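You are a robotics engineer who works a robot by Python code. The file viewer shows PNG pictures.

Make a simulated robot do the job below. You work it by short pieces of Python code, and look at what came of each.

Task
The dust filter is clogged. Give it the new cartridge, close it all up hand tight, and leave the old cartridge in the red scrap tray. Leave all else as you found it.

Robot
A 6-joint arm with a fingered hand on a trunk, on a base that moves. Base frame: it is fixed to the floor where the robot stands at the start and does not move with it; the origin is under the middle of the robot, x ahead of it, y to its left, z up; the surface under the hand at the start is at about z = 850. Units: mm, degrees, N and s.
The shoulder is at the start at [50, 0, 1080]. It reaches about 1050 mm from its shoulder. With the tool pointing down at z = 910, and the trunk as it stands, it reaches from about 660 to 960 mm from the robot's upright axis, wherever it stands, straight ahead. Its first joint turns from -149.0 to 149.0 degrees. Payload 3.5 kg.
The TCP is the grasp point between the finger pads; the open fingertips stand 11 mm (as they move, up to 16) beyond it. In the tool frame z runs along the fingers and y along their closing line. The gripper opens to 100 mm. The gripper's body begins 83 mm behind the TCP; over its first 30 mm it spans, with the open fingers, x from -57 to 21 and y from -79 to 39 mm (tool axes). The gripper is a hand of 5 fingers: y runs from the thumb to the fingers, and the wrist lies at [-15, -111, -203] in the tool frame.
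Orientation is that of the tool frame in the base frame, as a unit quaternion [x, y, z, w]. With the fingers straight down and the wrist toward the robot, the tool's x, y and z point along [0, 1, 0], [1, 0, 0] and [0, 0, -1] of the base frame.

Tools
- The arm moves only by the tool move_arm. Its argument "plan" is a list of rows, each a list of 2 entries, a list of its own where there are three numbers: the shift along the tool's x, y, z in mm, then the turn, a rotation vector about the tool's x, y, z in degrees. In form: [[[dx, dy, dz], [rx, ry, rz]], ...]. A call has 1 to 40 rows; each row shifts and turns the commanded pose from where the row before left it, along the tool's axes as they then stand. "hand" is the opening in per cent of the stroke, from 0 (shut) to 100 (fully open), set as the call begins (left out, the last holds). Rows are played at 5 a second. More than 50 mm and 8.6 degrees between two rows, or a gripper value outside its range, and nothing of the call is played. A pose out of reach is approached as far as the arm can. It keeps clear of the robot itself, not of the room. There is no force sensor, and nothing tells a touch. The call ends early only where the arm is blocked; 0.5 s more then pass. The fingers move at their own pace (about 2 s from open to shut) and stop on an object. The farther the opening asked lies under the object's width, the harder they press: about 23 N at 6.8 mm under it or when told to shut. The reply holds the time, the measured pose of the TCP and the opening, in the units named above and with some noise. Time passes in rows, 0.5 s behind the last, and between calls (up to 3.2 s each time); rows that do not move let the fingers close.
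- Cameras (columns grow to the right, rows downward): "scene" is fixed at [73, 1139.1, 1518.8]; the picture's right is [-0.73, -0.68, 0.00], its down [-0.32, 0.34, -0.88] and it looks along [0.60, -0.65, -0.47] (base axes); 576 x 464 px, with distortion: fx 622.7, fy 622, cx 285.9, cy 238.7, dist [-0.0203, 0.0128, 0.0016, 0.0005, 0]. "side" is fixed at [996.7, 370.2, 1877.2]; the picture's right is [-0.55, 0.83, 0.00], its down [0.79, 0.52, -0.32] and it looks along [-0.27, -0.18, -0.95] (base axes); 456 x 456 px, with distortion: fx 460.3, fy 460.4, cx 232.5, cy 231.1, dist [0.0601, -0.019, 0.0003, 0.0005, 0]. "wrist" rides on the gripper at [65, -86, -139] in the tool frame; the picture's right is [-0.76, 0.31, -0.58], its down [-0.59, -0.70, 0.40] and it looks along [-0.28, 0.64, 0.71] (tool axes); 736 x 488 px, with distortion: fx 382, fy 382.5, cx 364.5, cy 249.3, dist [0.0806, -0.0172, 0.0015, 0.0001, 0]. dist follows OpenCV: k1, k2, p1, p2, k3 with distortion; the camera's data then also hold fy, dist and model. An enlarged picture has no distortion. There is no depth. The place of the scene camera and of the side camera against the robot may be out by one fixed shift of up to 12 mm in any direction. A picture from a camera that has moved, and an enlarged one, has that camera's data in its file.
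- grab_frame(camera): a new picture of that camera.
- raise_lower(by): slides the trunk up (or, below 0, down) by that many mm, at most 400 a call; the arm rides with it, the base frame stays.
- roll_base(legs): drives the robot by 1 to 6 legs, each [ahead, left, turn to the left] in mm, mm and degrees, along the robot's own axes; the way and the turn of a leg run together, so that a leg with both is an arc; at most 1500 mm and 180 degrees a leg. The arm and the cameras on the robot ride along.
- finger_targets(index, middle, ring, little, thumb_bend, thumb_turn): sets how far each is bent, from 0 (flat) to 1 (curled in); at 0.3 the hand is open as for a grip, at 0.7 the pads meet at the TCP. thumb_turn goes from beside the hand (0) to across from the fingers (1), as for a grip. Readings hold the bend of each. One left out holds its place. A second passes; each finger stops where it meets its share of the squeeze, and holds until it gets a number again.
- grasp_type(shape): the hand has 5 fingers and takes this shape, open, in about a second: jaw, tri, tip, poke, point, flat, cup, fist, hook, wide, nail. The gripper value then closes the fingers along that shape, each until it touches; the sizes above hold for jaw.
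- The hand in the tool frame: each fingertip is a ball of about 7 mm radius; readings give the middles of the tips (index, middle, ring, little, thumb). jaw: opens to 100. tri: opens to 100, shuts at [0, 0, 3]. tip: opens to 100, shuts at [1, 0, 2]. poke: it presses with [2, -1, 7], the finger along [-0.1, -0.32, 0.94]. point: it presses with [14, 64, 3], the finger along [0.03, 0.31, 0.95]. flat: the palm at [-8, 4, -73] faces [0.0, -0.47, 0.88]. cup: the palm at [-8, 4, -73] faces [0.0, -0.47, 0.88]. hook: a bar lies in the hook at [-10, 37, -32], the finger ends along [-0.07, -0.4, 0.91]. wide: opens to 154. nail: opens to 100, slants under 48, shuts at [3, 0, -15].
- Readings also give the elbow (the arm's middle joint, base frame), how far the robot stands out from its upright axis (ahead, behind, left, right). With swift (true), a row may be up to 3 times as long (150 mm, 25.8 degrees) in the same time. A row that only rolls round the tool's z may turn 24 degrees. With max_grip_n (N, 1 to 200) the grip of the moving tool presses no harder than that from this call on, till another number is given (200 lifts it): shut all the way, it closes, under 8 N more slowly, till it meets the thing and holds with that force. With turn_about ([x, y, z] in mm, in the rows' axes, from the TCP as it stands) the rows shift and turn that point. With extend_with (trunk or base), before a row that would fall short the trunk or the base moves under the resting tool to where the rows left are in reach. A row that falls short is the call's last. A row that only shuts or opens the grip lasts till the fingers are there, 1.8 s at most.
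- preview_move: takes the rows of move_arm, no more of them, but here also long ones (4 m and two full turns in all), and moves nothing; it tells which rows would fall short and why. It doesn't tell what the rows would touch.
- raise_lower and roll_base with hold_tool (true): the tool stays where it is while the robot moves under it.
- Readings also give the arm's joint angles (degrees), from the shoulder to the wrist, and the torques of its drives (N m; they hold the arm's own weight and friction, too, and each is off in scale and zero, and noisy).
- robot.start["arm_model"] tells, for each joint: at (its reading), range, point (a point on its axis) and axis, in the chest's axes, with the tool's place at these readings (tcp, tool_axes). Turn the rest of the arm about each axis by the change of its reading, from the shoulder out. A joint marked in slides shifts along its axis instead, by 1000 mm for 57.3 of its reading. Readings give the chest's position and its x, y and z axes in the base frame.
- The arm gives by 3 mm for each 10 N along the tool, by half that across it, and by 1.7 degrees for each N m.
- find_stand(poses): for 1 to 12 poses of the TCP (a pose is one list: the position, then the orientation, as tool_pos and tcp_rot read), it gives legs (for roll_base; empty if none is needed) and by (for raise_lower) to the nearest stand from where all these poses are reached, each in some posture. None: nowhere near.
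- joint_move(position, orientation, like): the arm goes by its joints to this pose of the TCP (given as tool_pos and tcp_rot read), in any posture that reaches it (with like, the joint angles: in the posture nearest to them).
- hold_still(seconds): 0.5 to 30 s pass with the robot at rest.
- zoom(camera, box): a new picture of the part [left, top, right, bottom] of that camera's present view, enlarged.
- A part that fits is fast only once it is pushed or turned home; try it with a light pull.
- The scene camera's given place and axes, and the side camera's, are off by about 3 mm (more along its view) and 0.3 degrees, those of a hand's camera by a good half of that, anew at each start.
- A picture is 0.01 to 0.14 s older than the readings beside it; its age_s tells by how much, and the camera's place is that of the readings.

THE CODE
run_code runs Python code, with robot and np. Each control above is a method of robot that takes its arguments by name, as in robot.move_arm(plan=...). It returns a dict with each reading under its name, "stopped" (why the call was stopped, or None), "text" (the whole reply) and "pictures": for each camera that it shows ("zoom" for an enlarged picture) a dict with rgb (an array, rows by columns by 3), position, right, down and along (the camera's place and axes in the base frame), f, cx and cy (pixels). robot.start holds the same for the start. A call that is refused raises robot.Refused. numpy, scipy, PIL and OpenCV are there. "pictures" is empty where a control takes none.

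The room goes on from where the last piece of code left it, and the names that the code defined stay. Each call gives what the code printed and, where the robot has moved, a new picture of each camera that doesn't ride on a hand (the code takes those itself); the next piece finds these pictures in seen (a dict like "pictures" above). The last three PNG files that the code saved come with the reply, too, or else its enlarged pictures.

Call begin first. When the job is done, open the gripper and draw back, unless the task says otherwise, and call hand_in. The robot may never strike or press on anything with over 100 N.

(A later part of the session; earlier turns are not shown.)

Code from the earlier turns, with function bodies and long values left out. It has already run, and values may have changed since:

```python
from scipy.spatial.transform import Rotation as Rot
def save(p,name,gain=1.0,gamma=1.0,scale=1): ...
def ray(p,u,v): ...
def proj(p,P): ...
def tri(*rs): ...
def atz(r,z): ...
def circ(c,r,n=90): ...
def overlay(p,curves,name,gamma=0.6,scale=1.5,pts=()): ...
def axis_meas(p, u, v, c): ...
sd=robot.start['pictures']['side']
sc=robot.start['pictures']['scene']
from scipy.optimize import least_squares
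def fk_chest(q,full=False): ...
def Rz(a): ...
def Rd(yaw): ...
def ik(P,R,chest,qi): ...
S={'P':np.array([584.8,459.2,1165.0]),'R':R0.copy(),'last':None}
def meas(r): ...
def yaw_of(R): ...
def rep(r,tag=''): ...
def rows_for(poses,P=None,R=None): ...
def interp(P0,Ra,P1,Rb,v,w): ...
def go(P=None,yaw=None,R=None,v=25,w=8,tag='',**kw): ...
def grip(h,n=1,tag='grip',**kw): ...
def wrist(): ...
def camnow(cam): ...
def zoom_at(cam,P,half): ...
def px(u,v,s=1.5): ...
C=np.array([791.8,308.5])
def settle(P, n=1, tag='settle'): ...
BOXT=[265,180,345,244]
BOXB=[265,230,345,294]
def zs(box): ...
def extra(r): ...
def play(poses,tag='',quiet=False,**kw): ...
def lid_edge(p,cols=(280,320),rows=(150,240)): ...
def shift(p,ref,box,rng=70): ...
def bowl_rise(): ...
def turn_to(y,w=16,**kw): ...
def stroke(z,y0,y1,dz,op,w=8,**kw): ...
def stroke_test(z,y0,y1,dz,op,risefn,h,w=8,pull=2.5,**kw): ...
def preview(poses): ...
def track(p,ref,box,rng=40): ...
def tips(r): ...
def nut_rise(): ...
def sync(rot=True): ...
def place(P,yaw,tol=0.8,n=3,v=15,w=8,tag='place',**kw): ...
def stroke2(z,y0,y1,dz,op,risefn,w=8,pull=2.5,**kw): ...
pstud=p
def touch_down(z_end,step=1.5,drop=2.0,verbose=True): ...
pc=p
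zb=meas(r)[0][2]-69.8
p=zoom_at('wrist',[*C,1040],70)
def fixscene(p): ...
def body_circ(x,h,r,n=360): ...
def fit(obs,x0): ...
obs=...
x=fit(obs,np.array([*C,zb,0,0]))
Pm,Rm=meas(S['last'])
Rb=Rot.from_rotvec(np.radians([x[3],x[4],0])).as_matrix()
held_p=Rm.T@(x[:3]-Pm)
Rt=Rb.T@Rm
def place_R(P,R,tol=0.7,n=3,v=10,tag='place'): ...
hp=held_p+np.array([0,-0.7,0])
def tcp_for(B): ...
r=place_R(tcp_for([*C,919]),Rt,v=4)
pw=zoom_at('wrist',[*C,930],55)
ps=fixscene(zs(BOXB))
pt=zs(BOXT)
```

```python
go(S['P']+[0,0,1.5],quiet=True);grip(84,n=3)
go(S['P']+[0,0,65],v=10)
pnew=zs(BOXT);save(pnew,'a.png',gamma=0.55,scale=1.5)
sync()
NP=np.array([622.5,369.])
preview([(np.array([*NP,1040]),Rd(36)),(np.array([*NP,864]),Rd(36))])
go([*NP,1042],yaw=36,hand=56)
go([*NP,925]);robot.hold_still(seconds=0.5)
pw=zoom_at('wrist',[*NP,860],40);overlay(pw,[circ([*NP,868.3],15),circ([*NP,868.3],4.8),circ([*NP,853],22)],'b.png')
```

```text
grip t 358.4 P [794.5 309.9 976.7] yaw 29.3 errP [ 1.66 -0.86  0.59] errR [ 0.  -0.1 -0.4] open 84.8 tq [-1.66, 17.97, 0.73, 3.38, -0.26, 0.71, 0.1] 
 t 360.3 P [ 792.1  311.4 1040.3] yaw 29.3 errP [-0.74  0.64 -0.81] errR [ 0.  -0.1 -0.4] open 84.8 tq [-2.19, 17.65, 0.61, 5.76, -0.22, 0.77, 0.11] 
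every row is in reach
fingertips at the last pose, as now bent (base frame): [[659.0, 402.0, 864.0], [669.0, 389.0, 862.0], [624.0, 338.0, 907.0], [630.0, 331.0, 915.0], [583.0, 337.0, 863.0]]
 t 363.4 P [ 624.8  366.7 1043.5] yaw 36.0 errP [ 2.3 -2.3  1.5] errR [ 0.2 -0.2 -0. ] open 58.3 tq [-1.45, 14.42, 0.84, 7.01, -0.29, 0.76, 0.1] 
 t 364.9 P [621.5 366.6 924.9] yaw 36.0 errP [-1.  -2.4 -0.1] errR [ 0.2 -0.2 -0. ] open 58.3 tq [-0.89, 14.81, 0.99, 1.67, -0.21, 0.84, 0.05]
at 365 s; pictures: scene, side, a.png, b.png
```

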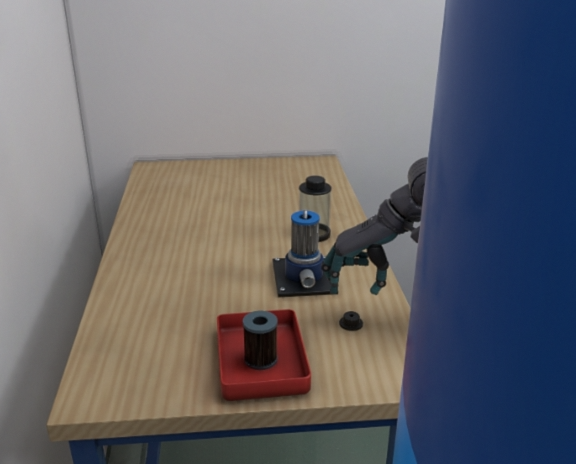

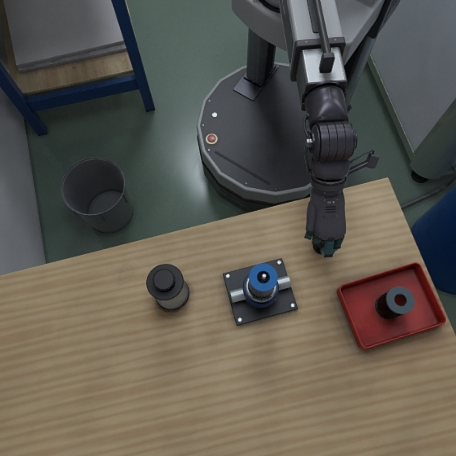

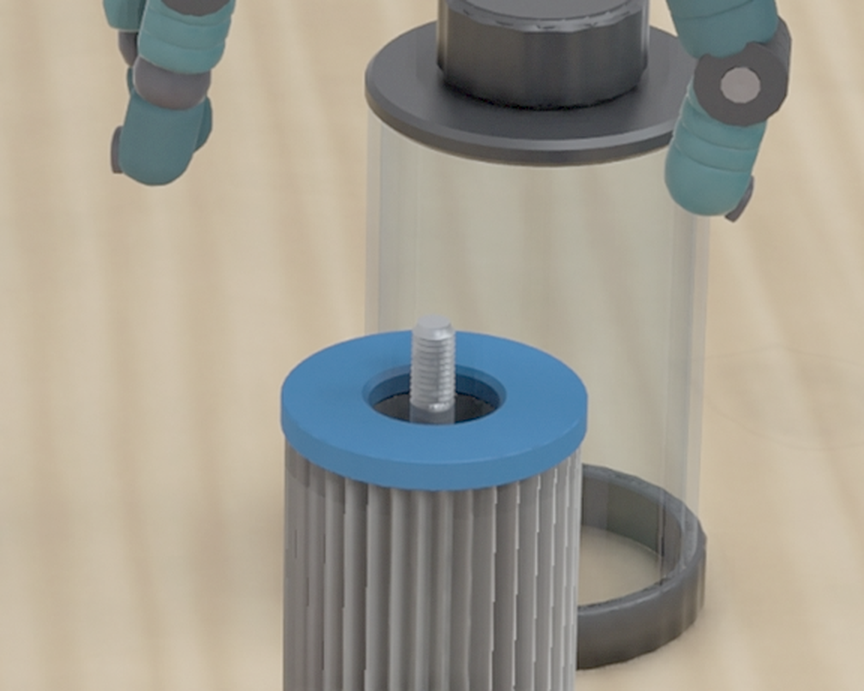

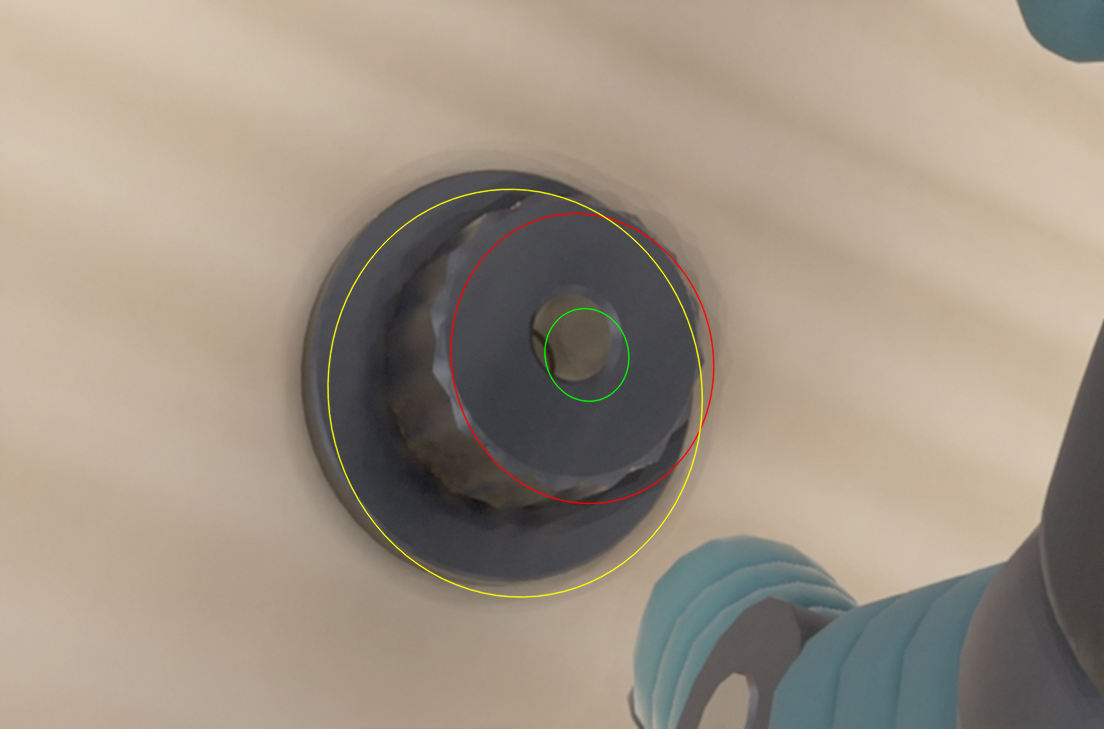

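```python
NP=atz(ray(pw,*px(575,334)),868.3)[:2];print(NP)
def eyv(y): return np.array([np.cos(np.radians(y)),np.sin(np.radians(y))])
G=NP+1.0*eyv(36)
place([*G,885],36)
place([*G,866.5],36,v=6)
r=grip(0,n=4,max_grip_n=200);tips(r)
pw=zoom_at('wrist',[*NP,860],40);overlay(pw,[circ([*NP,868.3],15),circ([*NP,868.3],4.8),circ([*NP,853],22)],'b.png')
r=go(S['P']+[0,0,20],v=5);tips(r)
r=go([*G,1045],v=25)
preview([(np.array([*C,1045]),Rd(40)),(np.array([*C,1010]),Rd(85)),(np.array([*C,1005]),Rd(95)),(np.array([*C,1005]),Rd(20)),(np.array([*C,1005]),Rd(-55))])
```

```text
[622.16 371.39]
place t 367.7 P [622.5 372.9 885.6] yaw 36.0 errP [-0.47  0.92  0.6 ] errR [-0.1 -0.4 -0. ] open 58.3 tq [-1.94, 14.54, 0.83, -0.31, -0.39, 0.85, 0.13] 
place t 370.3 P [623.6 371.  865.2] yaw 36.1 errP [ 0.63 -0.98 -1.3 ] errR [-0.5  0.   0.1] open 58.3 tq [-1.84, 14.87, 0.49, -2.0, -0.32, 0.84, 0.15] 
grip t 374.4 P [623.6 370.9 865.4] yaw 36.1 errP [ 0.63 -1.08 -1.1 ] errR [-0.5  0.1  0.1] open 0.0 tq [-1.79, 14.73, 0.92, -1.73, -0.32, 0.78, 0.07] 
   tips [9.0, 4.1, 2.0] [-9.4, 3.8, 4.4] [1.0, -4.8, 4.0]
 t 375.7 P [623.4 373.1 885.9] yaw 36.1 errP [ 0.43  1.12 -0.6 ] errR [-0.5  0.1  0.1] open 0.0 tq [-2.1, 14.69, 1.09, -0.18, -0.28, 0.83, 0.14] 
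   tips [9.7, 6.3, 2.1] [-9.0, -1.6, 0.5] [1.0, 2.0, 1.3]
 t 377.7 P [ 622.9  374.5 1043.3] yaw 36.0 errP [-0.07  2.52 -1.7 ] errR [-0.5  0.1 -0. ] open 0.0 tq [-1.19, 14.72, 0.85, 7.41, -0.24, 0.74, 0.07] 
would fall short: row 3 (row 3: the arm would meet the robot's body; short by 2.0 mm and 4.0 degrees; another posture of the arm reaches the last pose; with extend_with the robot looks for a place from which the rows are in reach)
fingertips at the last pose, as now bent (base frame): [[801.0, 312.0, 1002.0], [782.0, 309.0, 1003.0], [763.0, 312.0, 1053.0], [756.0, 306.0, 1061.0], [795.0, 305.0, 1004.0]]
at 378 s; pictures: scene, side, b.png
```

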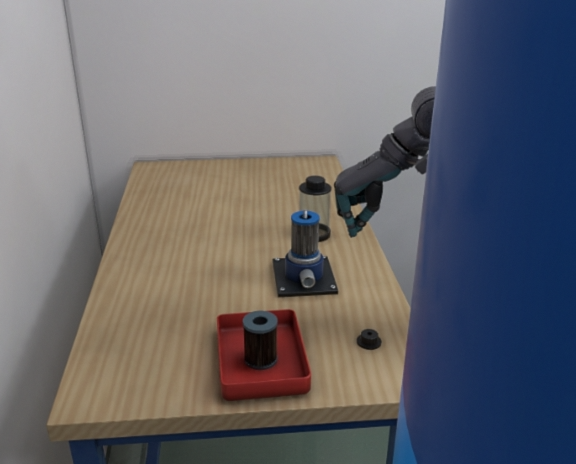

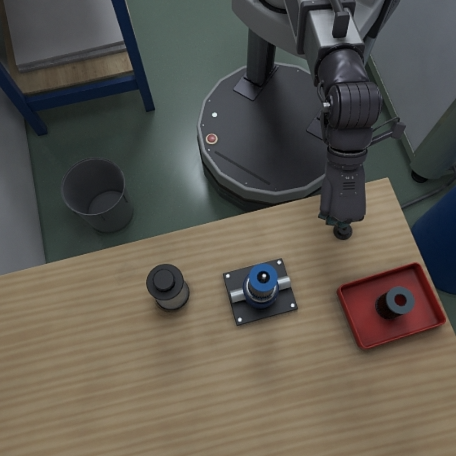

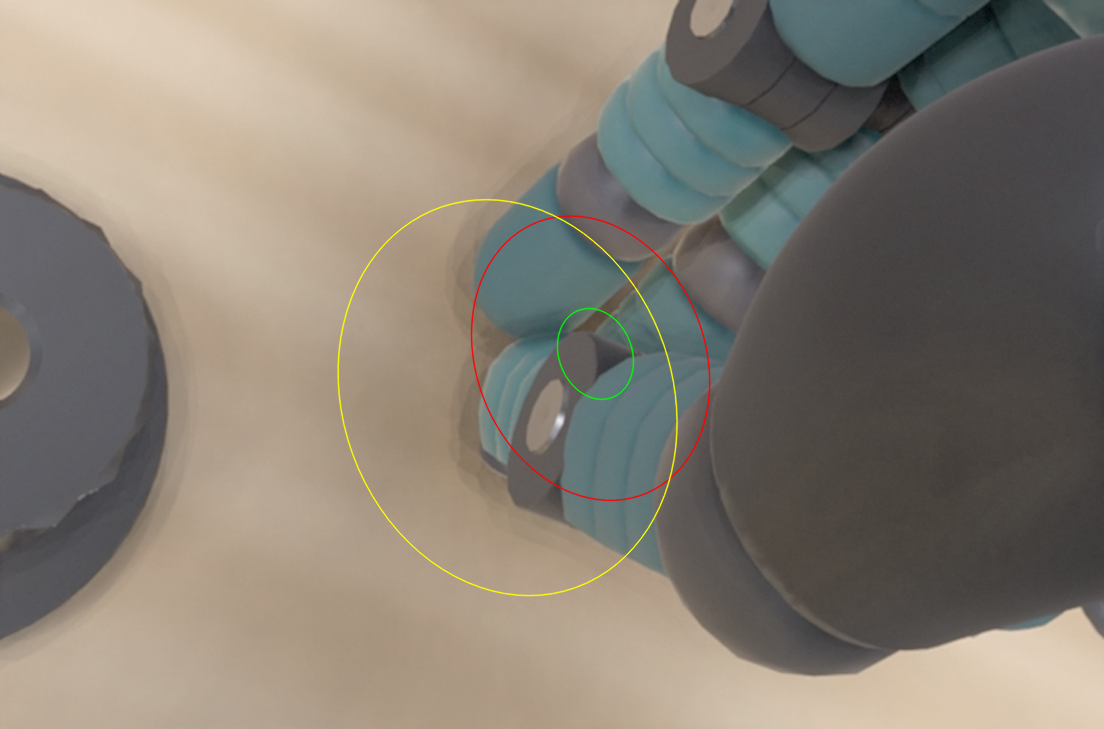

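```python
grip(56,n=3)
NP2=atz(ray(sc,369.5,334),868);print(NP2,atz(ray(sd,343,229),868))
pa=zoom_at('scene',NP2,50);save(pa,'a.png',gamma=0.6,scale=1.5)
NP=NP2[:2]
for y in (40,):
    preview([(np.array([*NP,1000]),Rd(y)),(np.array([*NP,925]),Rd(y)),(np.array([*NP,864]),Rd(y))])
```

```text
grip t 381.6 P [ 623.1  374.5 1043.1] yaw 36.0 errP [ 0.13  2.52 -1.9 ] errR [-0.5  0.  -0. ] open 57.8 tq [-2.2, 14.52, 0.96, 6.95, -0.34, 0.68, 0.09] 
[563.14 395.96 868.  ] [562.39 389.95 868.  ]
every row is in reach
fingertips at the last pose, as now bent (base frame): [[584.0, 426.0, 858.0], [595.0, 412.0, 858.0], [565.0, 367.0, 903.0], [572.0, 361.0, 911.0], [535.0, 373.0, 859.0]]
at 382 s; pictures: scene, side, a.png
```

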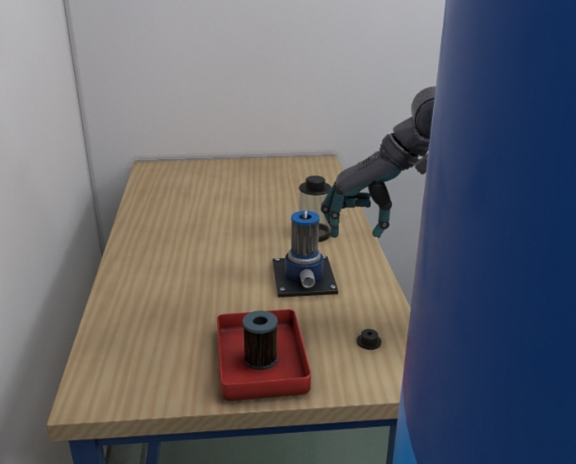

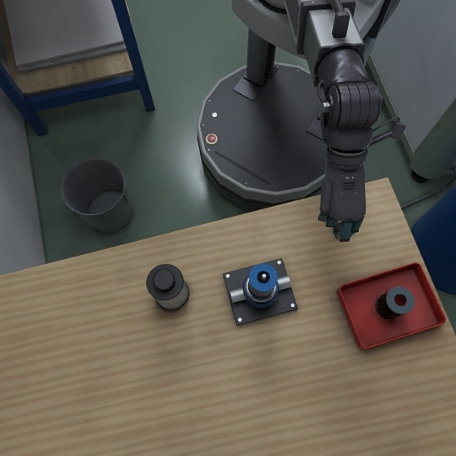

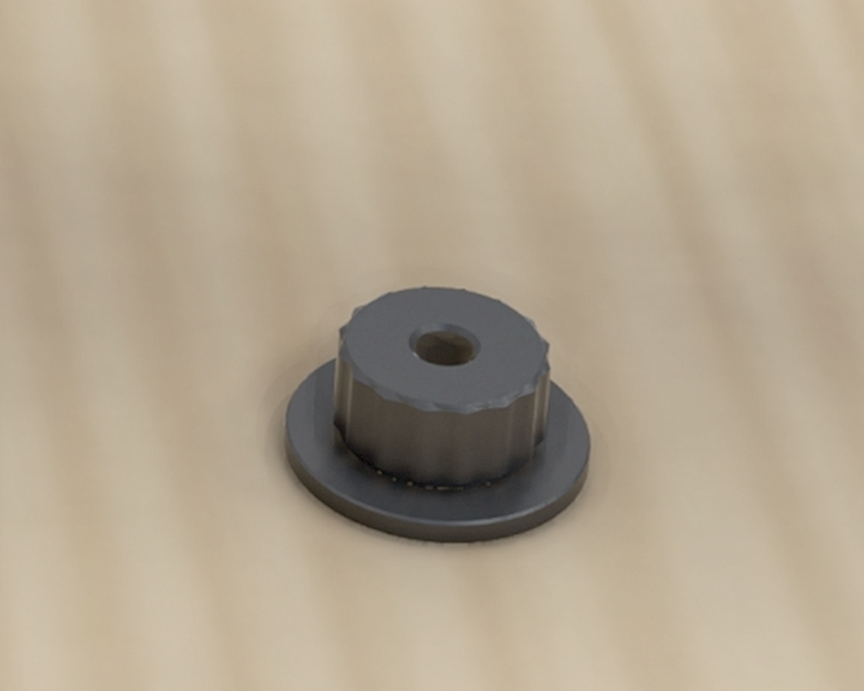

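```python
sync()
NP=atz(ray(fixscene(pa),*px(445,344)),868.3)[:2];print(NP)
go([*NP,1000],yaw=41);place([*NP,915],41);robot.hold_still(seconds=0.5)
pw=zoom_at('wrist',[*NP,860],40);overlay(pw,[circ([*NP,868.3],15),circ([*NP,868.3],4.8),circ([*NP,853],22)],'b.png')
```

```text
[564.83 394.53]
 t 383.3 P [ 563.4  394.  1000.8] yaw 41.0 errP [-1.43 -0.53  0.8 ] errR [-0.1  0.  -0. ] open 57.8 tq [-1.35, 13.09, 0.84, 5.18, -0.22, 0.68, 0.08] 
place t 385.6 P [564.6 394.3 915.2] yaw 41.0 errP [-0.23 -0.23  0.2 ] errR [ 0.3 -0.2 -0. ] open 57.8 tq [-2.52, 13.54, 0.85, 1.18, -0.36, 0.85, 0.19]
at 386 s; pictures: scene, side, b.png
```

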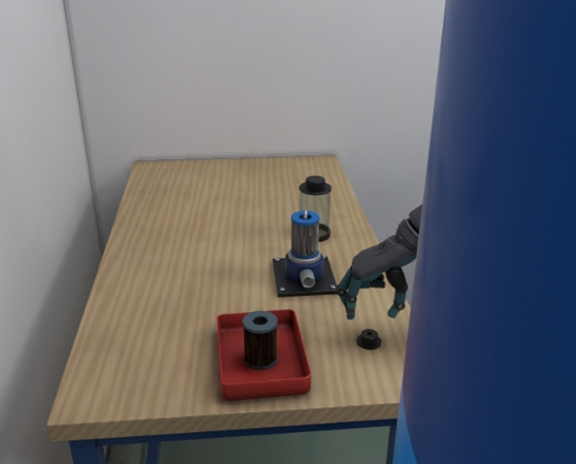

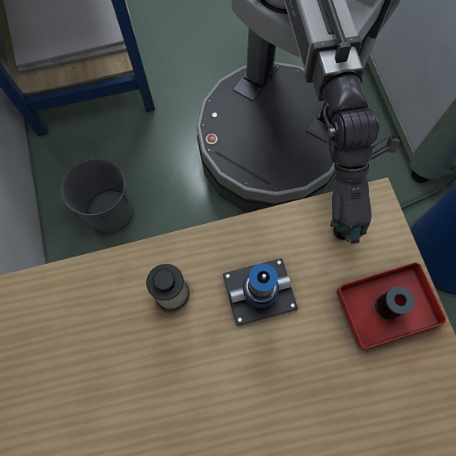

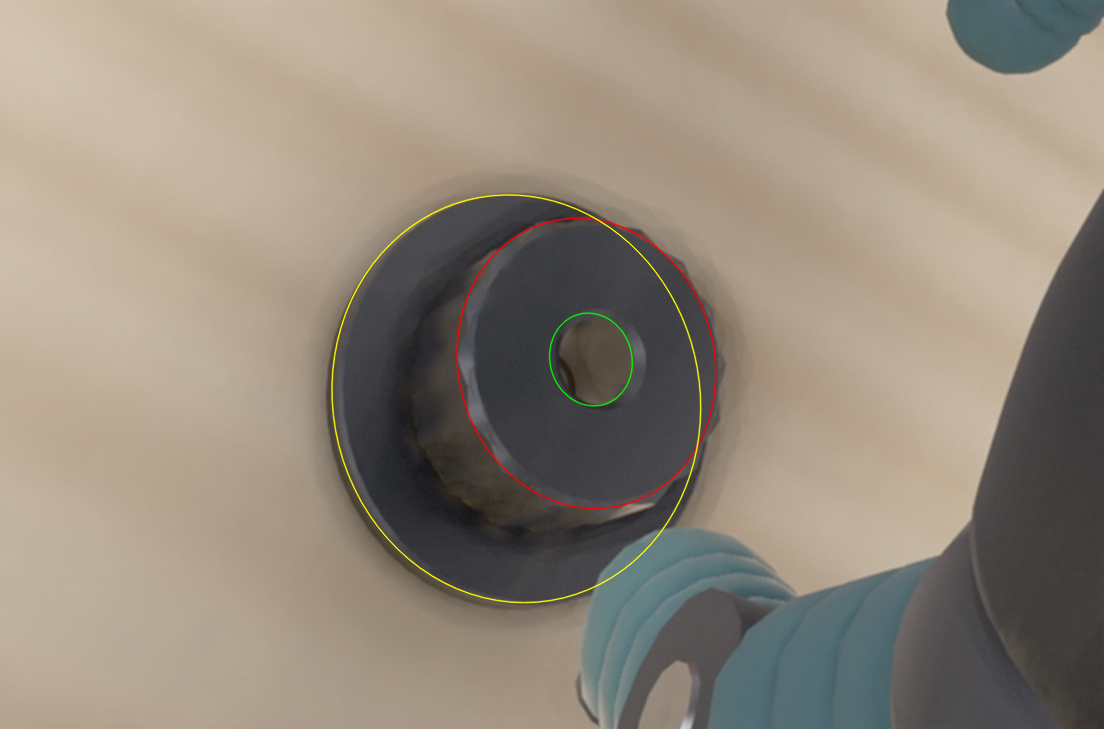

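```python
NP=atz(ray(pw,*px(597,360)),868.3)[:2];print(NP)
G=NP+0.5*eyv(41)
place([*G,880],41,v=8)
place([*G,868.3],41,v=4,tol=0.7,n=4)
r=grip(38,n=3);tips(r)
pw=zoom_at('wrist',[*NP,860],40);overlay(pw,[circ([*NP,868.3],15),circ([*NP,868.3],4.8),circ([*NP,853],22)],'b.png')
pa=zoom_at('scene',[*NP,868],50);save(pa,'a.png',gamma=0.6,scale=1.5)
```

```text
[565.43 394.17]
place t 387.8 P [566.3 394.5 880.4] yaw 41.0 errP [0.49 0.   0.4 ] errR [-0.1  0.  -0. ] open 57.8 tq [-1.53, 14.62, 0.88, -0.99, -0.27, 0.7, 0.02] 
place t 388.9 P [566.5 395.  868.4] yaw 41.0 errP [0.69 0.5  0.1 ] errR [-0.3 -0.  -0. ] open 57.8 tq [-2.34, 13.73, 0.88, -1.69, -0.32, 0.84, 0.13] 
grip t 390.5 P [566.1 394.8 868.4] yaw 41.0 errP [0.29 0.3  0.1 ] errR [-0.3 -0.  -0. ] open 38.0 tq [-1.84, 14.1, 0.9, -1.59, -0.37, 0.75, 0.13] 
   tips [8.5, 26.1, 3.3] [-8.4, 25.9, 3.6] [-0.2, -26.9, 3.4]
at 391 s; pictures: scene, side, b.png, a.png
```

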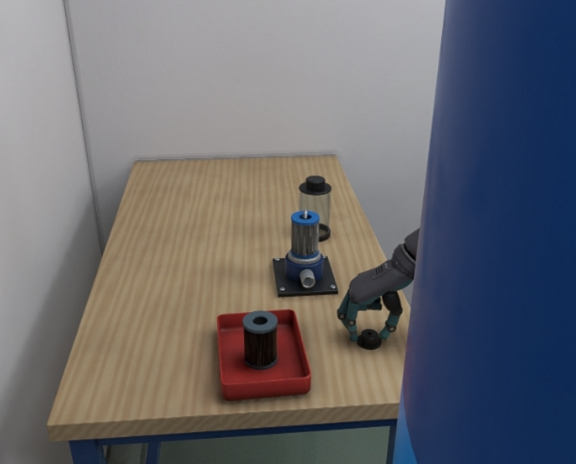

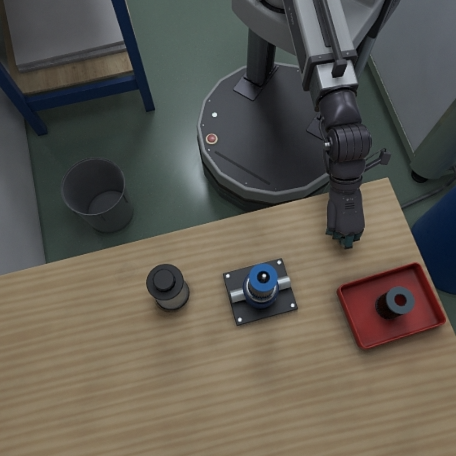

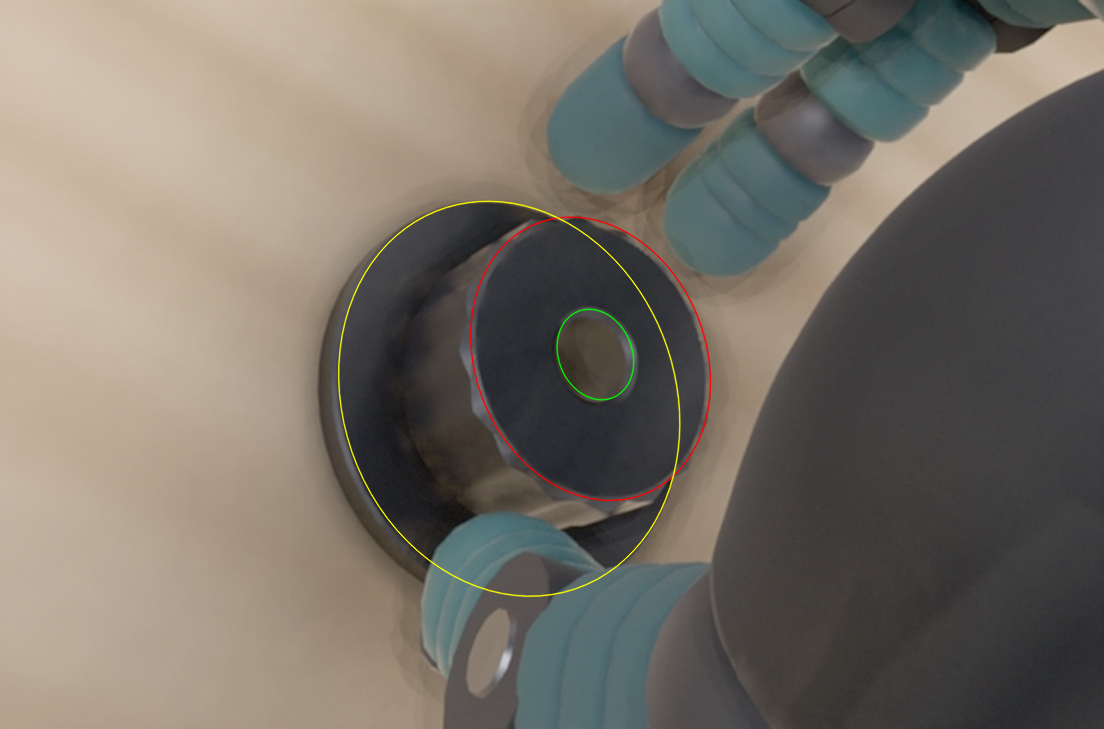

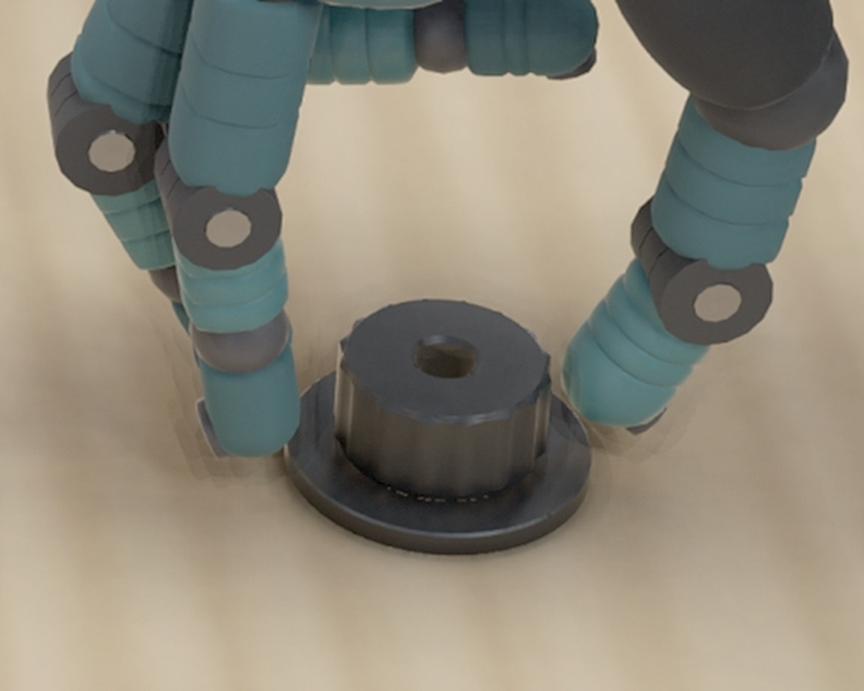

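```python
r=go(S['P']-[0,0,1.0])
r=grip(30,n=3,max_grip_n=6);tips(r)
r=grip(15,n=5,max_grip_n=6);tips(r)
pw=zoom_at('wrist',[*NP,860],40);overlay(pw,[circ([*NP,868.3],15),circ([*NP,868.3],4.8),circ([*NP,853],22)],'b.png')
pa=zoom_at('scene',[*NP,868],50);save(pa,'a.png',gamma=0.6,scale=1.5)
```

```text
t 391.2 P [568.  392.9 867.9] yaw 41.0 errP [ 2.19 -1.6   0.6 ] errR [-0.3 -0.  -0. ] open 38.0 tq [-1.93, 14.08, 1.06, -1.36, -0.41, 0.78, 0.14] 
grip t 392.8 P [567.8 393.  867.7] yaw 41.0 errP [ 1.99 -1.5   0.4 ] errR [-0.3 -0.  -0. ] open 30.6 tq [-1.94, 14.09, 0.84, -1.08, -0.35, 0.74, 0.04] 
   tips [8.8, 21.7, 3.6] [-8.6, 21.8, 3.1] [-0.3, -23.9, 3.0]
grip t 394.5 P [567.8 393.  867.6] yaw 41.0 errP [ 1.99 -1.5   0.3 ] errR [-0.3 -0.  -0. ] open 24.0 tq [-1.52, 13.97, 0.85, -1.71, -0.3, 0.69, 0.06] 
   tips [9.2, 19.2, 4.3] [-8.6, 16.6, 3.5] [-1.4, -19.5, 2.4]
at 395 s; pictures: scene, side, b.png, a.png
```

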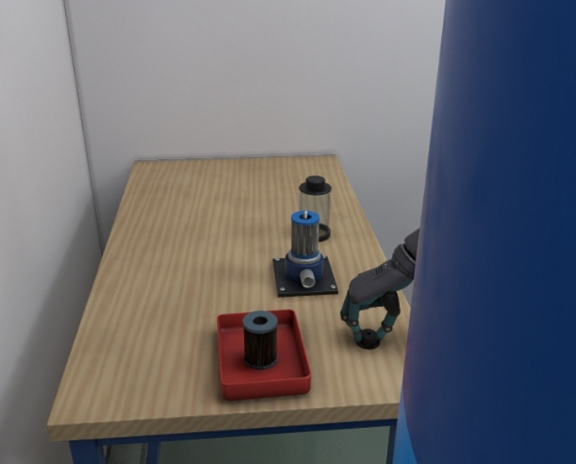

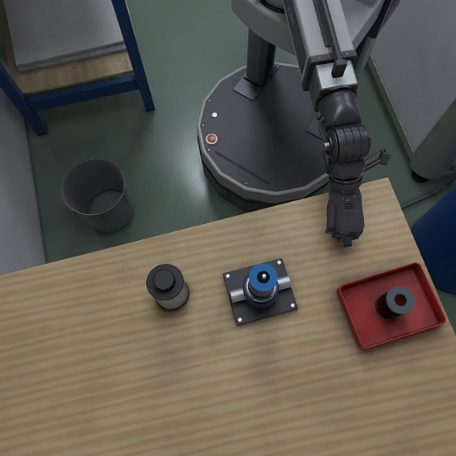

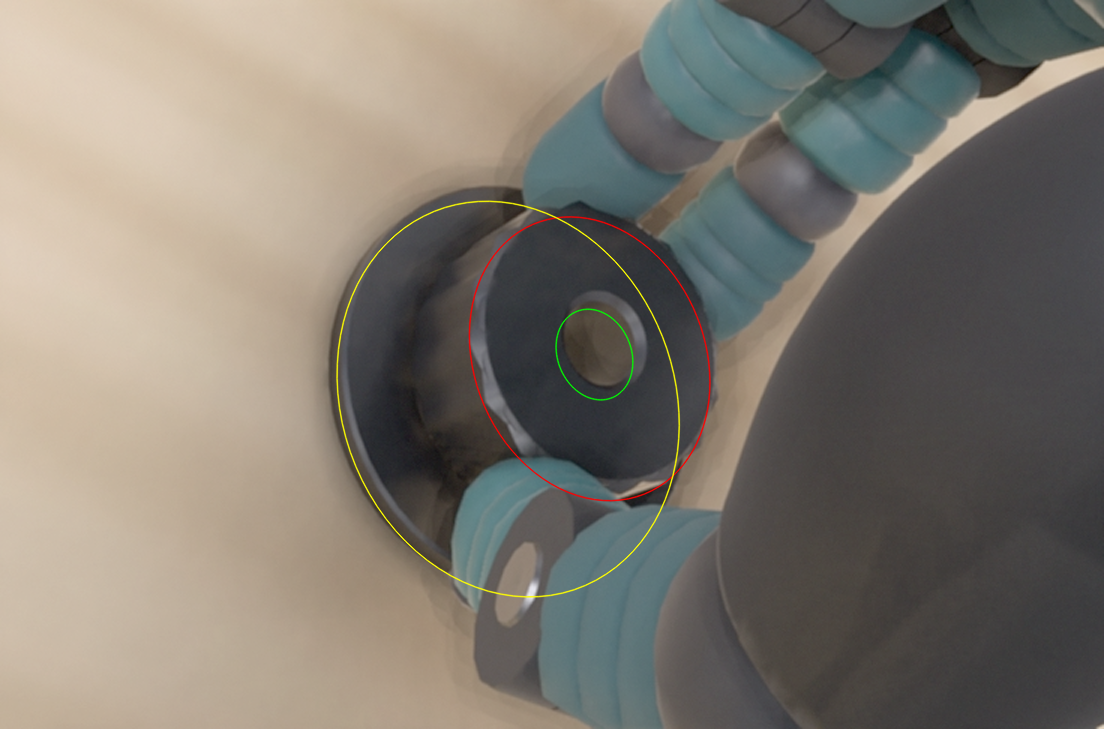

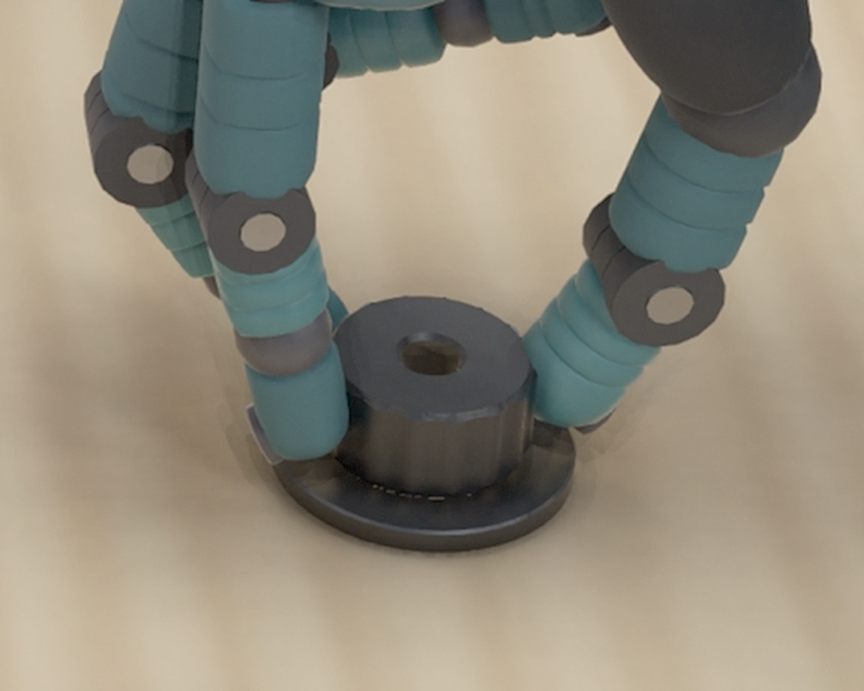

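```python
grip(38,n=3)
pw=zoom_at('wrist',[*NP,860],40);save(pw,'a.png',gamma=0.6,scale=1.5)
NP=atz(ray(pw,*px(606,338)),868.3)[:2];print(NP)
sync()
r=place([*(NP+0.3*eyv(41)),867.2],41,v=4,tol=0.7,n=6)
Pm,Rm=meas(r);print('nut in tool',Rm.T@(np.array([*NP,868.3])-Pm))
pw=zoom_at('wrist',[*NP,860],40);overlay(pw,[circ([*NP,868.3],15),circ([*NP,868.3],4.8),circ([*NP,853],22)],'b.png')
```

```text
grip t 396.4 P [567.8 393.  867.7] yaw 41.0 errP [ 1.99 -1.5   0.4 ] errR [-0.3 -0.  -0. ] open 38.7 tq [-1.8, 14.27, 0.74, -1.19, -0.3, 0.73, 0.1] 
[567.58 395.27]
place t 400.8 P [568.1 393.5 867.2] yaw 40.7 errP [ 0.3  -1.97  0.  ] errR [ 0.4 -0.3 -0.3] open 38.7 tq [-1.94, 13.95, 1.14, -1.37, -0.22, 0.68, 0.1] 
nut in tool [ 1.69  0.77 -1.09]
at 401 s; pictures: scene, side, a.png, b.png
```

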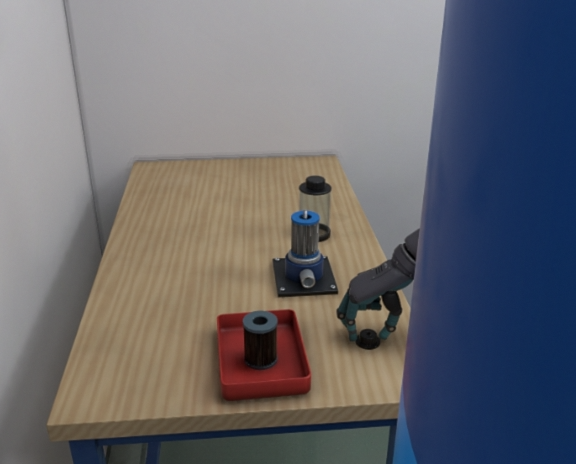

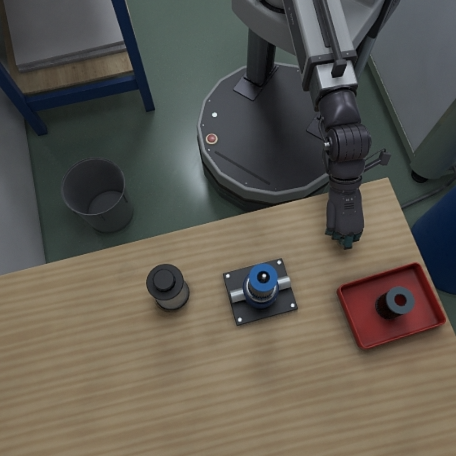

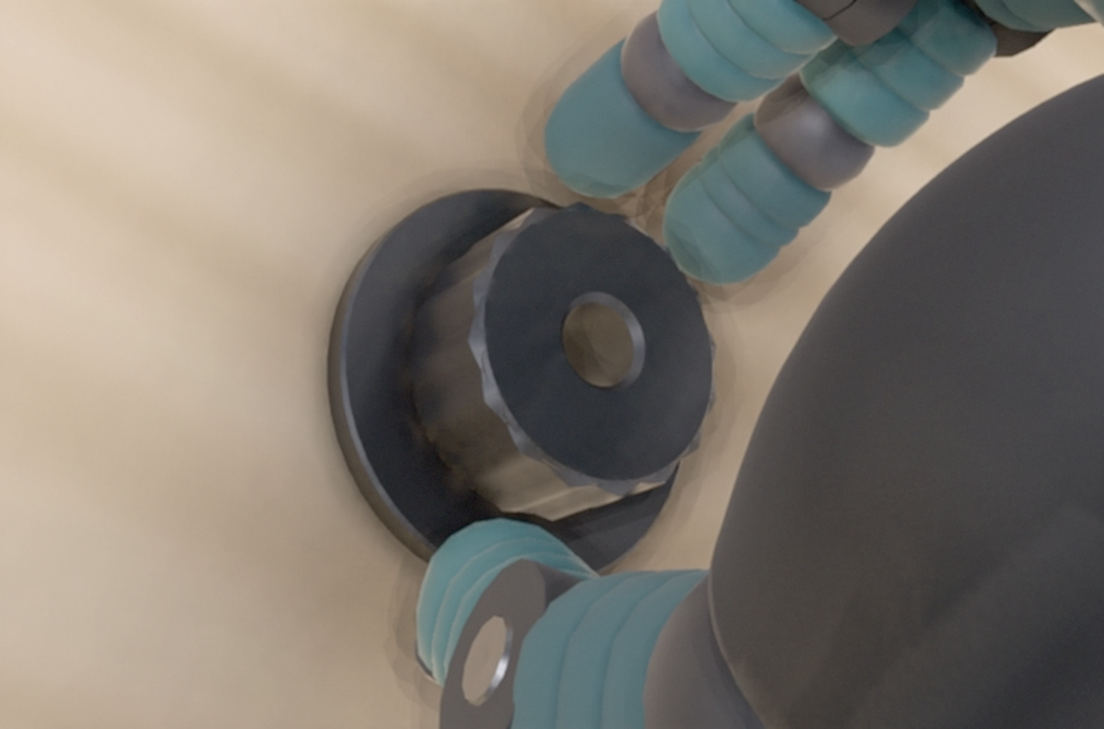

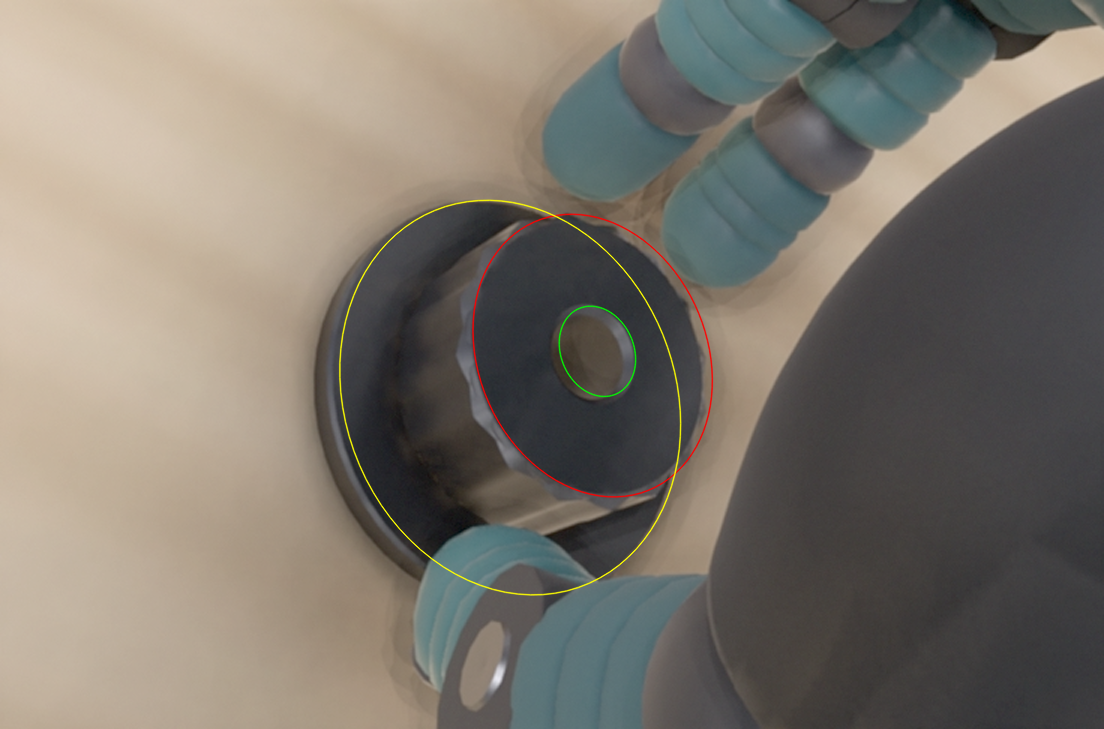

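```python
def fine(P,R=None,tol=(0.6,0.6,0.7),n=12,gain=0.6,tag='fine'):
    # small damped corrections until the measured pose is within tol (tool axes)
    P=np.array(P,float);R=S['R'] if R is None else R
    r=S['last'];r=robot.hold_still(seconds=0.5)
    for i in range(n):
        Pm,Rm=meas(r);e=P-Pm
        if np.all(np.abs(Rm.T@e)<np.array(tol)): break
        S['P']=P-gain*e
        r=go(P,R=R,quiet=True)
    S['P']=P.copy();rep(r,tag+' %d'%i);return r
r=fine([*(NP+0.3*eyv(41)),867.2],tol=(0.6,1.0,0.7))
Pm,Rm=meas(r);print('nut in tool',Rm.T@(np.array([*NP,868.3])-Pm))
r=grip(30,n=3,max_grip_n=6);tips(r)
r=grip(15,n=5,max_grip_n=8);tips(r)
pw=zoom_at('wrist',[*NP,860],40);overlay(pw,[circ([*NP,868.3],15),circ([*NP,868.3],4.8),circ([*NP,853],22)],'b.png')
if r['opening']>18:
    r=go(S['P']+[0,0,10],v=3);tips(r)
    pa=zoom_at('scene',[*NP,868],50);save(pa,'a.png',gamma=0.6,scale=1.5)
```

```text
fine 11 t 406.9 P [568.2 395.5 866.6] yaw 40.7 errP [ 0.4   0.03 -0.6 ] errR [ 0.2 -0.2 -0.3] open 38.7 tq [-1.78, 13.74, 0.92, -1.42, -0.3, 0.81, 0.06] 
nut in tool [ 0.23 -0.61 -1.7 ]
grip t 408.2 P [568.2 395.5 866.6] yaw 40.7 errP [ 0.4   0.03 -0.6 ] errR [ 0.2 -0.2 -0.3] open 28.5 tq [-1.87, 14.16, 0.75, -1.39, -0.34, 0.74, 0.14] 
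   tips [9.3, 21.3, 4.4] [-8.9, 22.2, 4.4] [0.1, -23.0, 3.0]
grip t 410.0 P [568.2 395.5 866.6] yaw 40.7 errP [ 0.4   0.03 -0.6 ] errR [ 0.2 -0.2 -0.3] open 20.9 tq [-1.79, 13.87, 1.03, -1.37, -0.29, 0.71, 0.12] 
   tips [8.5, 17.4, 3.9] [-8.8, 16.9, 3.9] [0.3, -19.3, 3.1]
 t 411.1 P [569.  396.3 877.5] yaw 40.7 errP [1.2  0.83 0.3 ] errR [ 0.2 -0.2 -0.3] open 21.4 tq [-1.62, 14.16, 0.65, -0.85, -0.31, 0.76, 0.09] 
   tips [8.5, 17.4, 3.9] [-8.8, 16.9, 3.9] [0.3, -19.3, 3.1]
at 411 s; pictures: scene, side, b.png, a.png
```

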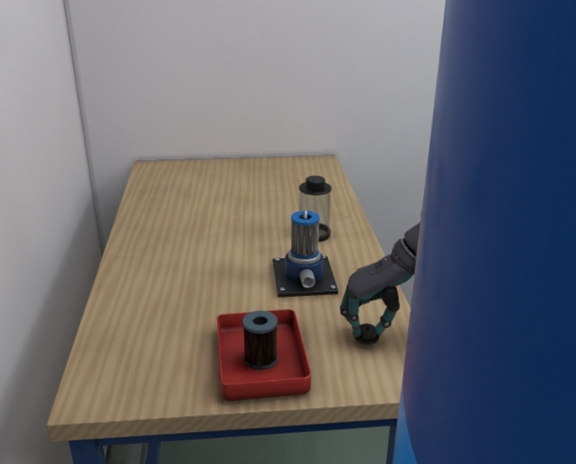

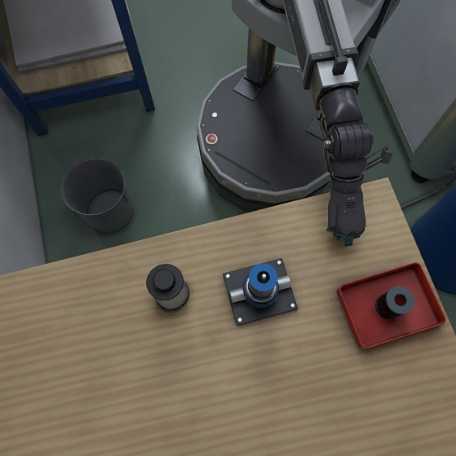

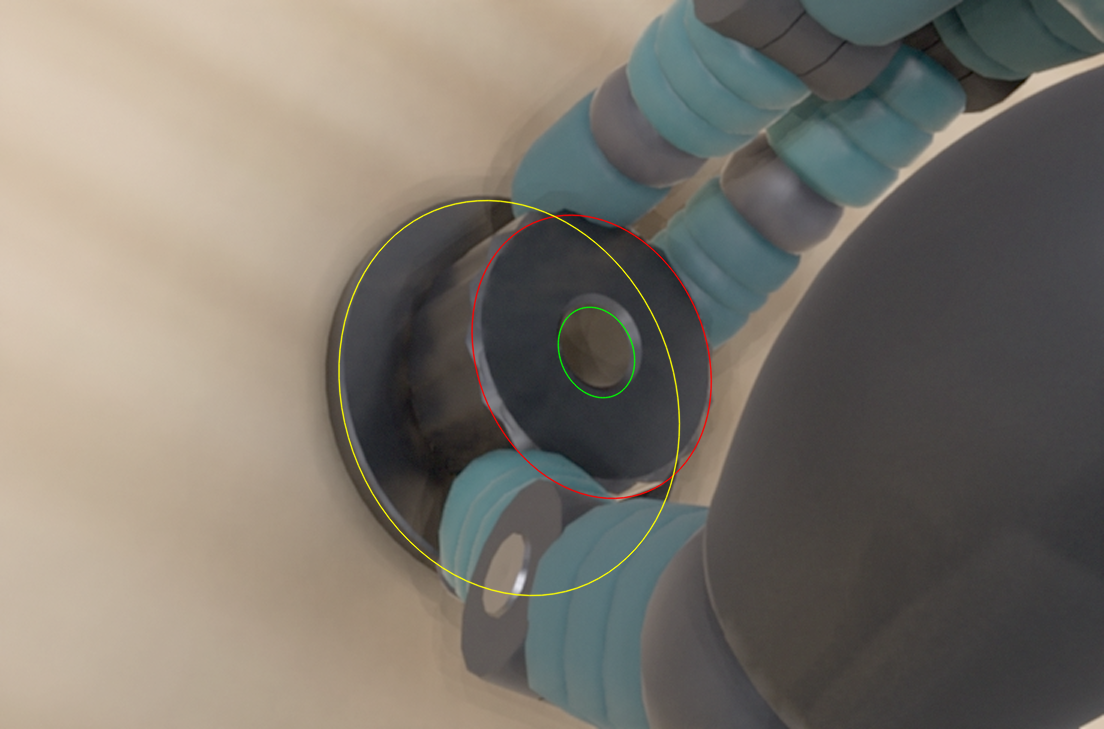

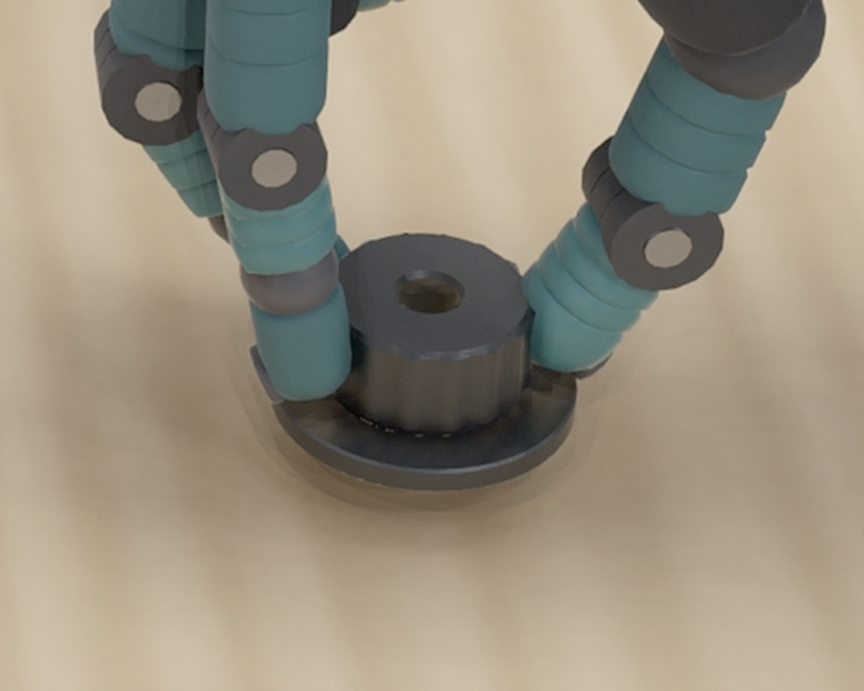

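```python
go(S['P']+[0,0,175],v=20)
go([*C,1052],yaw=45,v=20)
go([*C,1045],yaw=80,v=10)
r=go([*C,1029],v=5);r=fine([*C,1028],R=Rd(80));tips(r)
def nut_views(zb):
    ps=fixscene(zs([282,186,330,224]));overlay(ps,[circ([*C,zb],22),circ([*C,zb+19],4.8),circ([*C,1003.7],3),circ([*C,989.3],28)],'a.png')
    pw=zoom_at('wrist',[*C,1005],45);overlay(pw,[circ([*C,zb],22),circ([*C,zb+19],4.8),circ([*C,zb+19],15),circ([*C,989.3],28),circ([*C,989.3],12.8)],'b.png')
    return ps,pw
ps,pw=nut_views(meas(r)[0][2]-17.3)
pd=zoom_at('side',[*C,1010],60);save(pd,'c.png',gamma=0.6,scale=1.5)
```

```text
t 413.3 P [ 569.8  393.4 1050.4] yaw 40.7 errP [ 2.   -2.07 -1.8 ] errR [ 0.2 -0.2 -0.3] open 22.7 tq [-1.51, 14.65, 0.89, 7.53, -0.22, 0.7, 0.09] 
 t 416.5 P [ 792.8  304.8 1051.7] yaw 44.6 errP [ 1.  -3.7 -0.3] errR [ 0.   0.1 -0.4] open 22.3 tq [-2.31, 18.15, 1.06, 5.49, -0.09, 0.8, 0.12] 
 t 418.0 P [ 793.3  306.7 1043.2] yaw 79.9 errP [ 1.5 -1.8 -1.8] errR [ 0.2 -0.2 -0.1] open 21.6 tq [-1.27, 18.71, 0.88, 5.46, 0.44, 0.25, 0.14] 
 t 419.2 P [ 793.1  305.9 1027.5] yaw 79.9 errP [ 1.3 -2.6 -1.5] errR [ 0.2 -0.1 -0.1] open 22.2 tq [-2.01, 19.68, 0.69, 4.76, 0.39, 0.31, 0.11] 
fine 11 t 426.0 P [ 791.4  308.3 1027.6] yaw 79.9 errP [-0.4 -0.2 -0.4] errR [ 0.2 -0.1 -0.1] open 22.2 tq [-1.78, 18.54, 1.1, 4.95, 0.3, 0.37, 0.13] 
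   tips [8.1, 18.2, 4.1] [-9.0, 16.3, 4.2] [0.2, -19.6, 3.4]
at 426 s; pictures: scene, side, a.png, b.png, c.png
```

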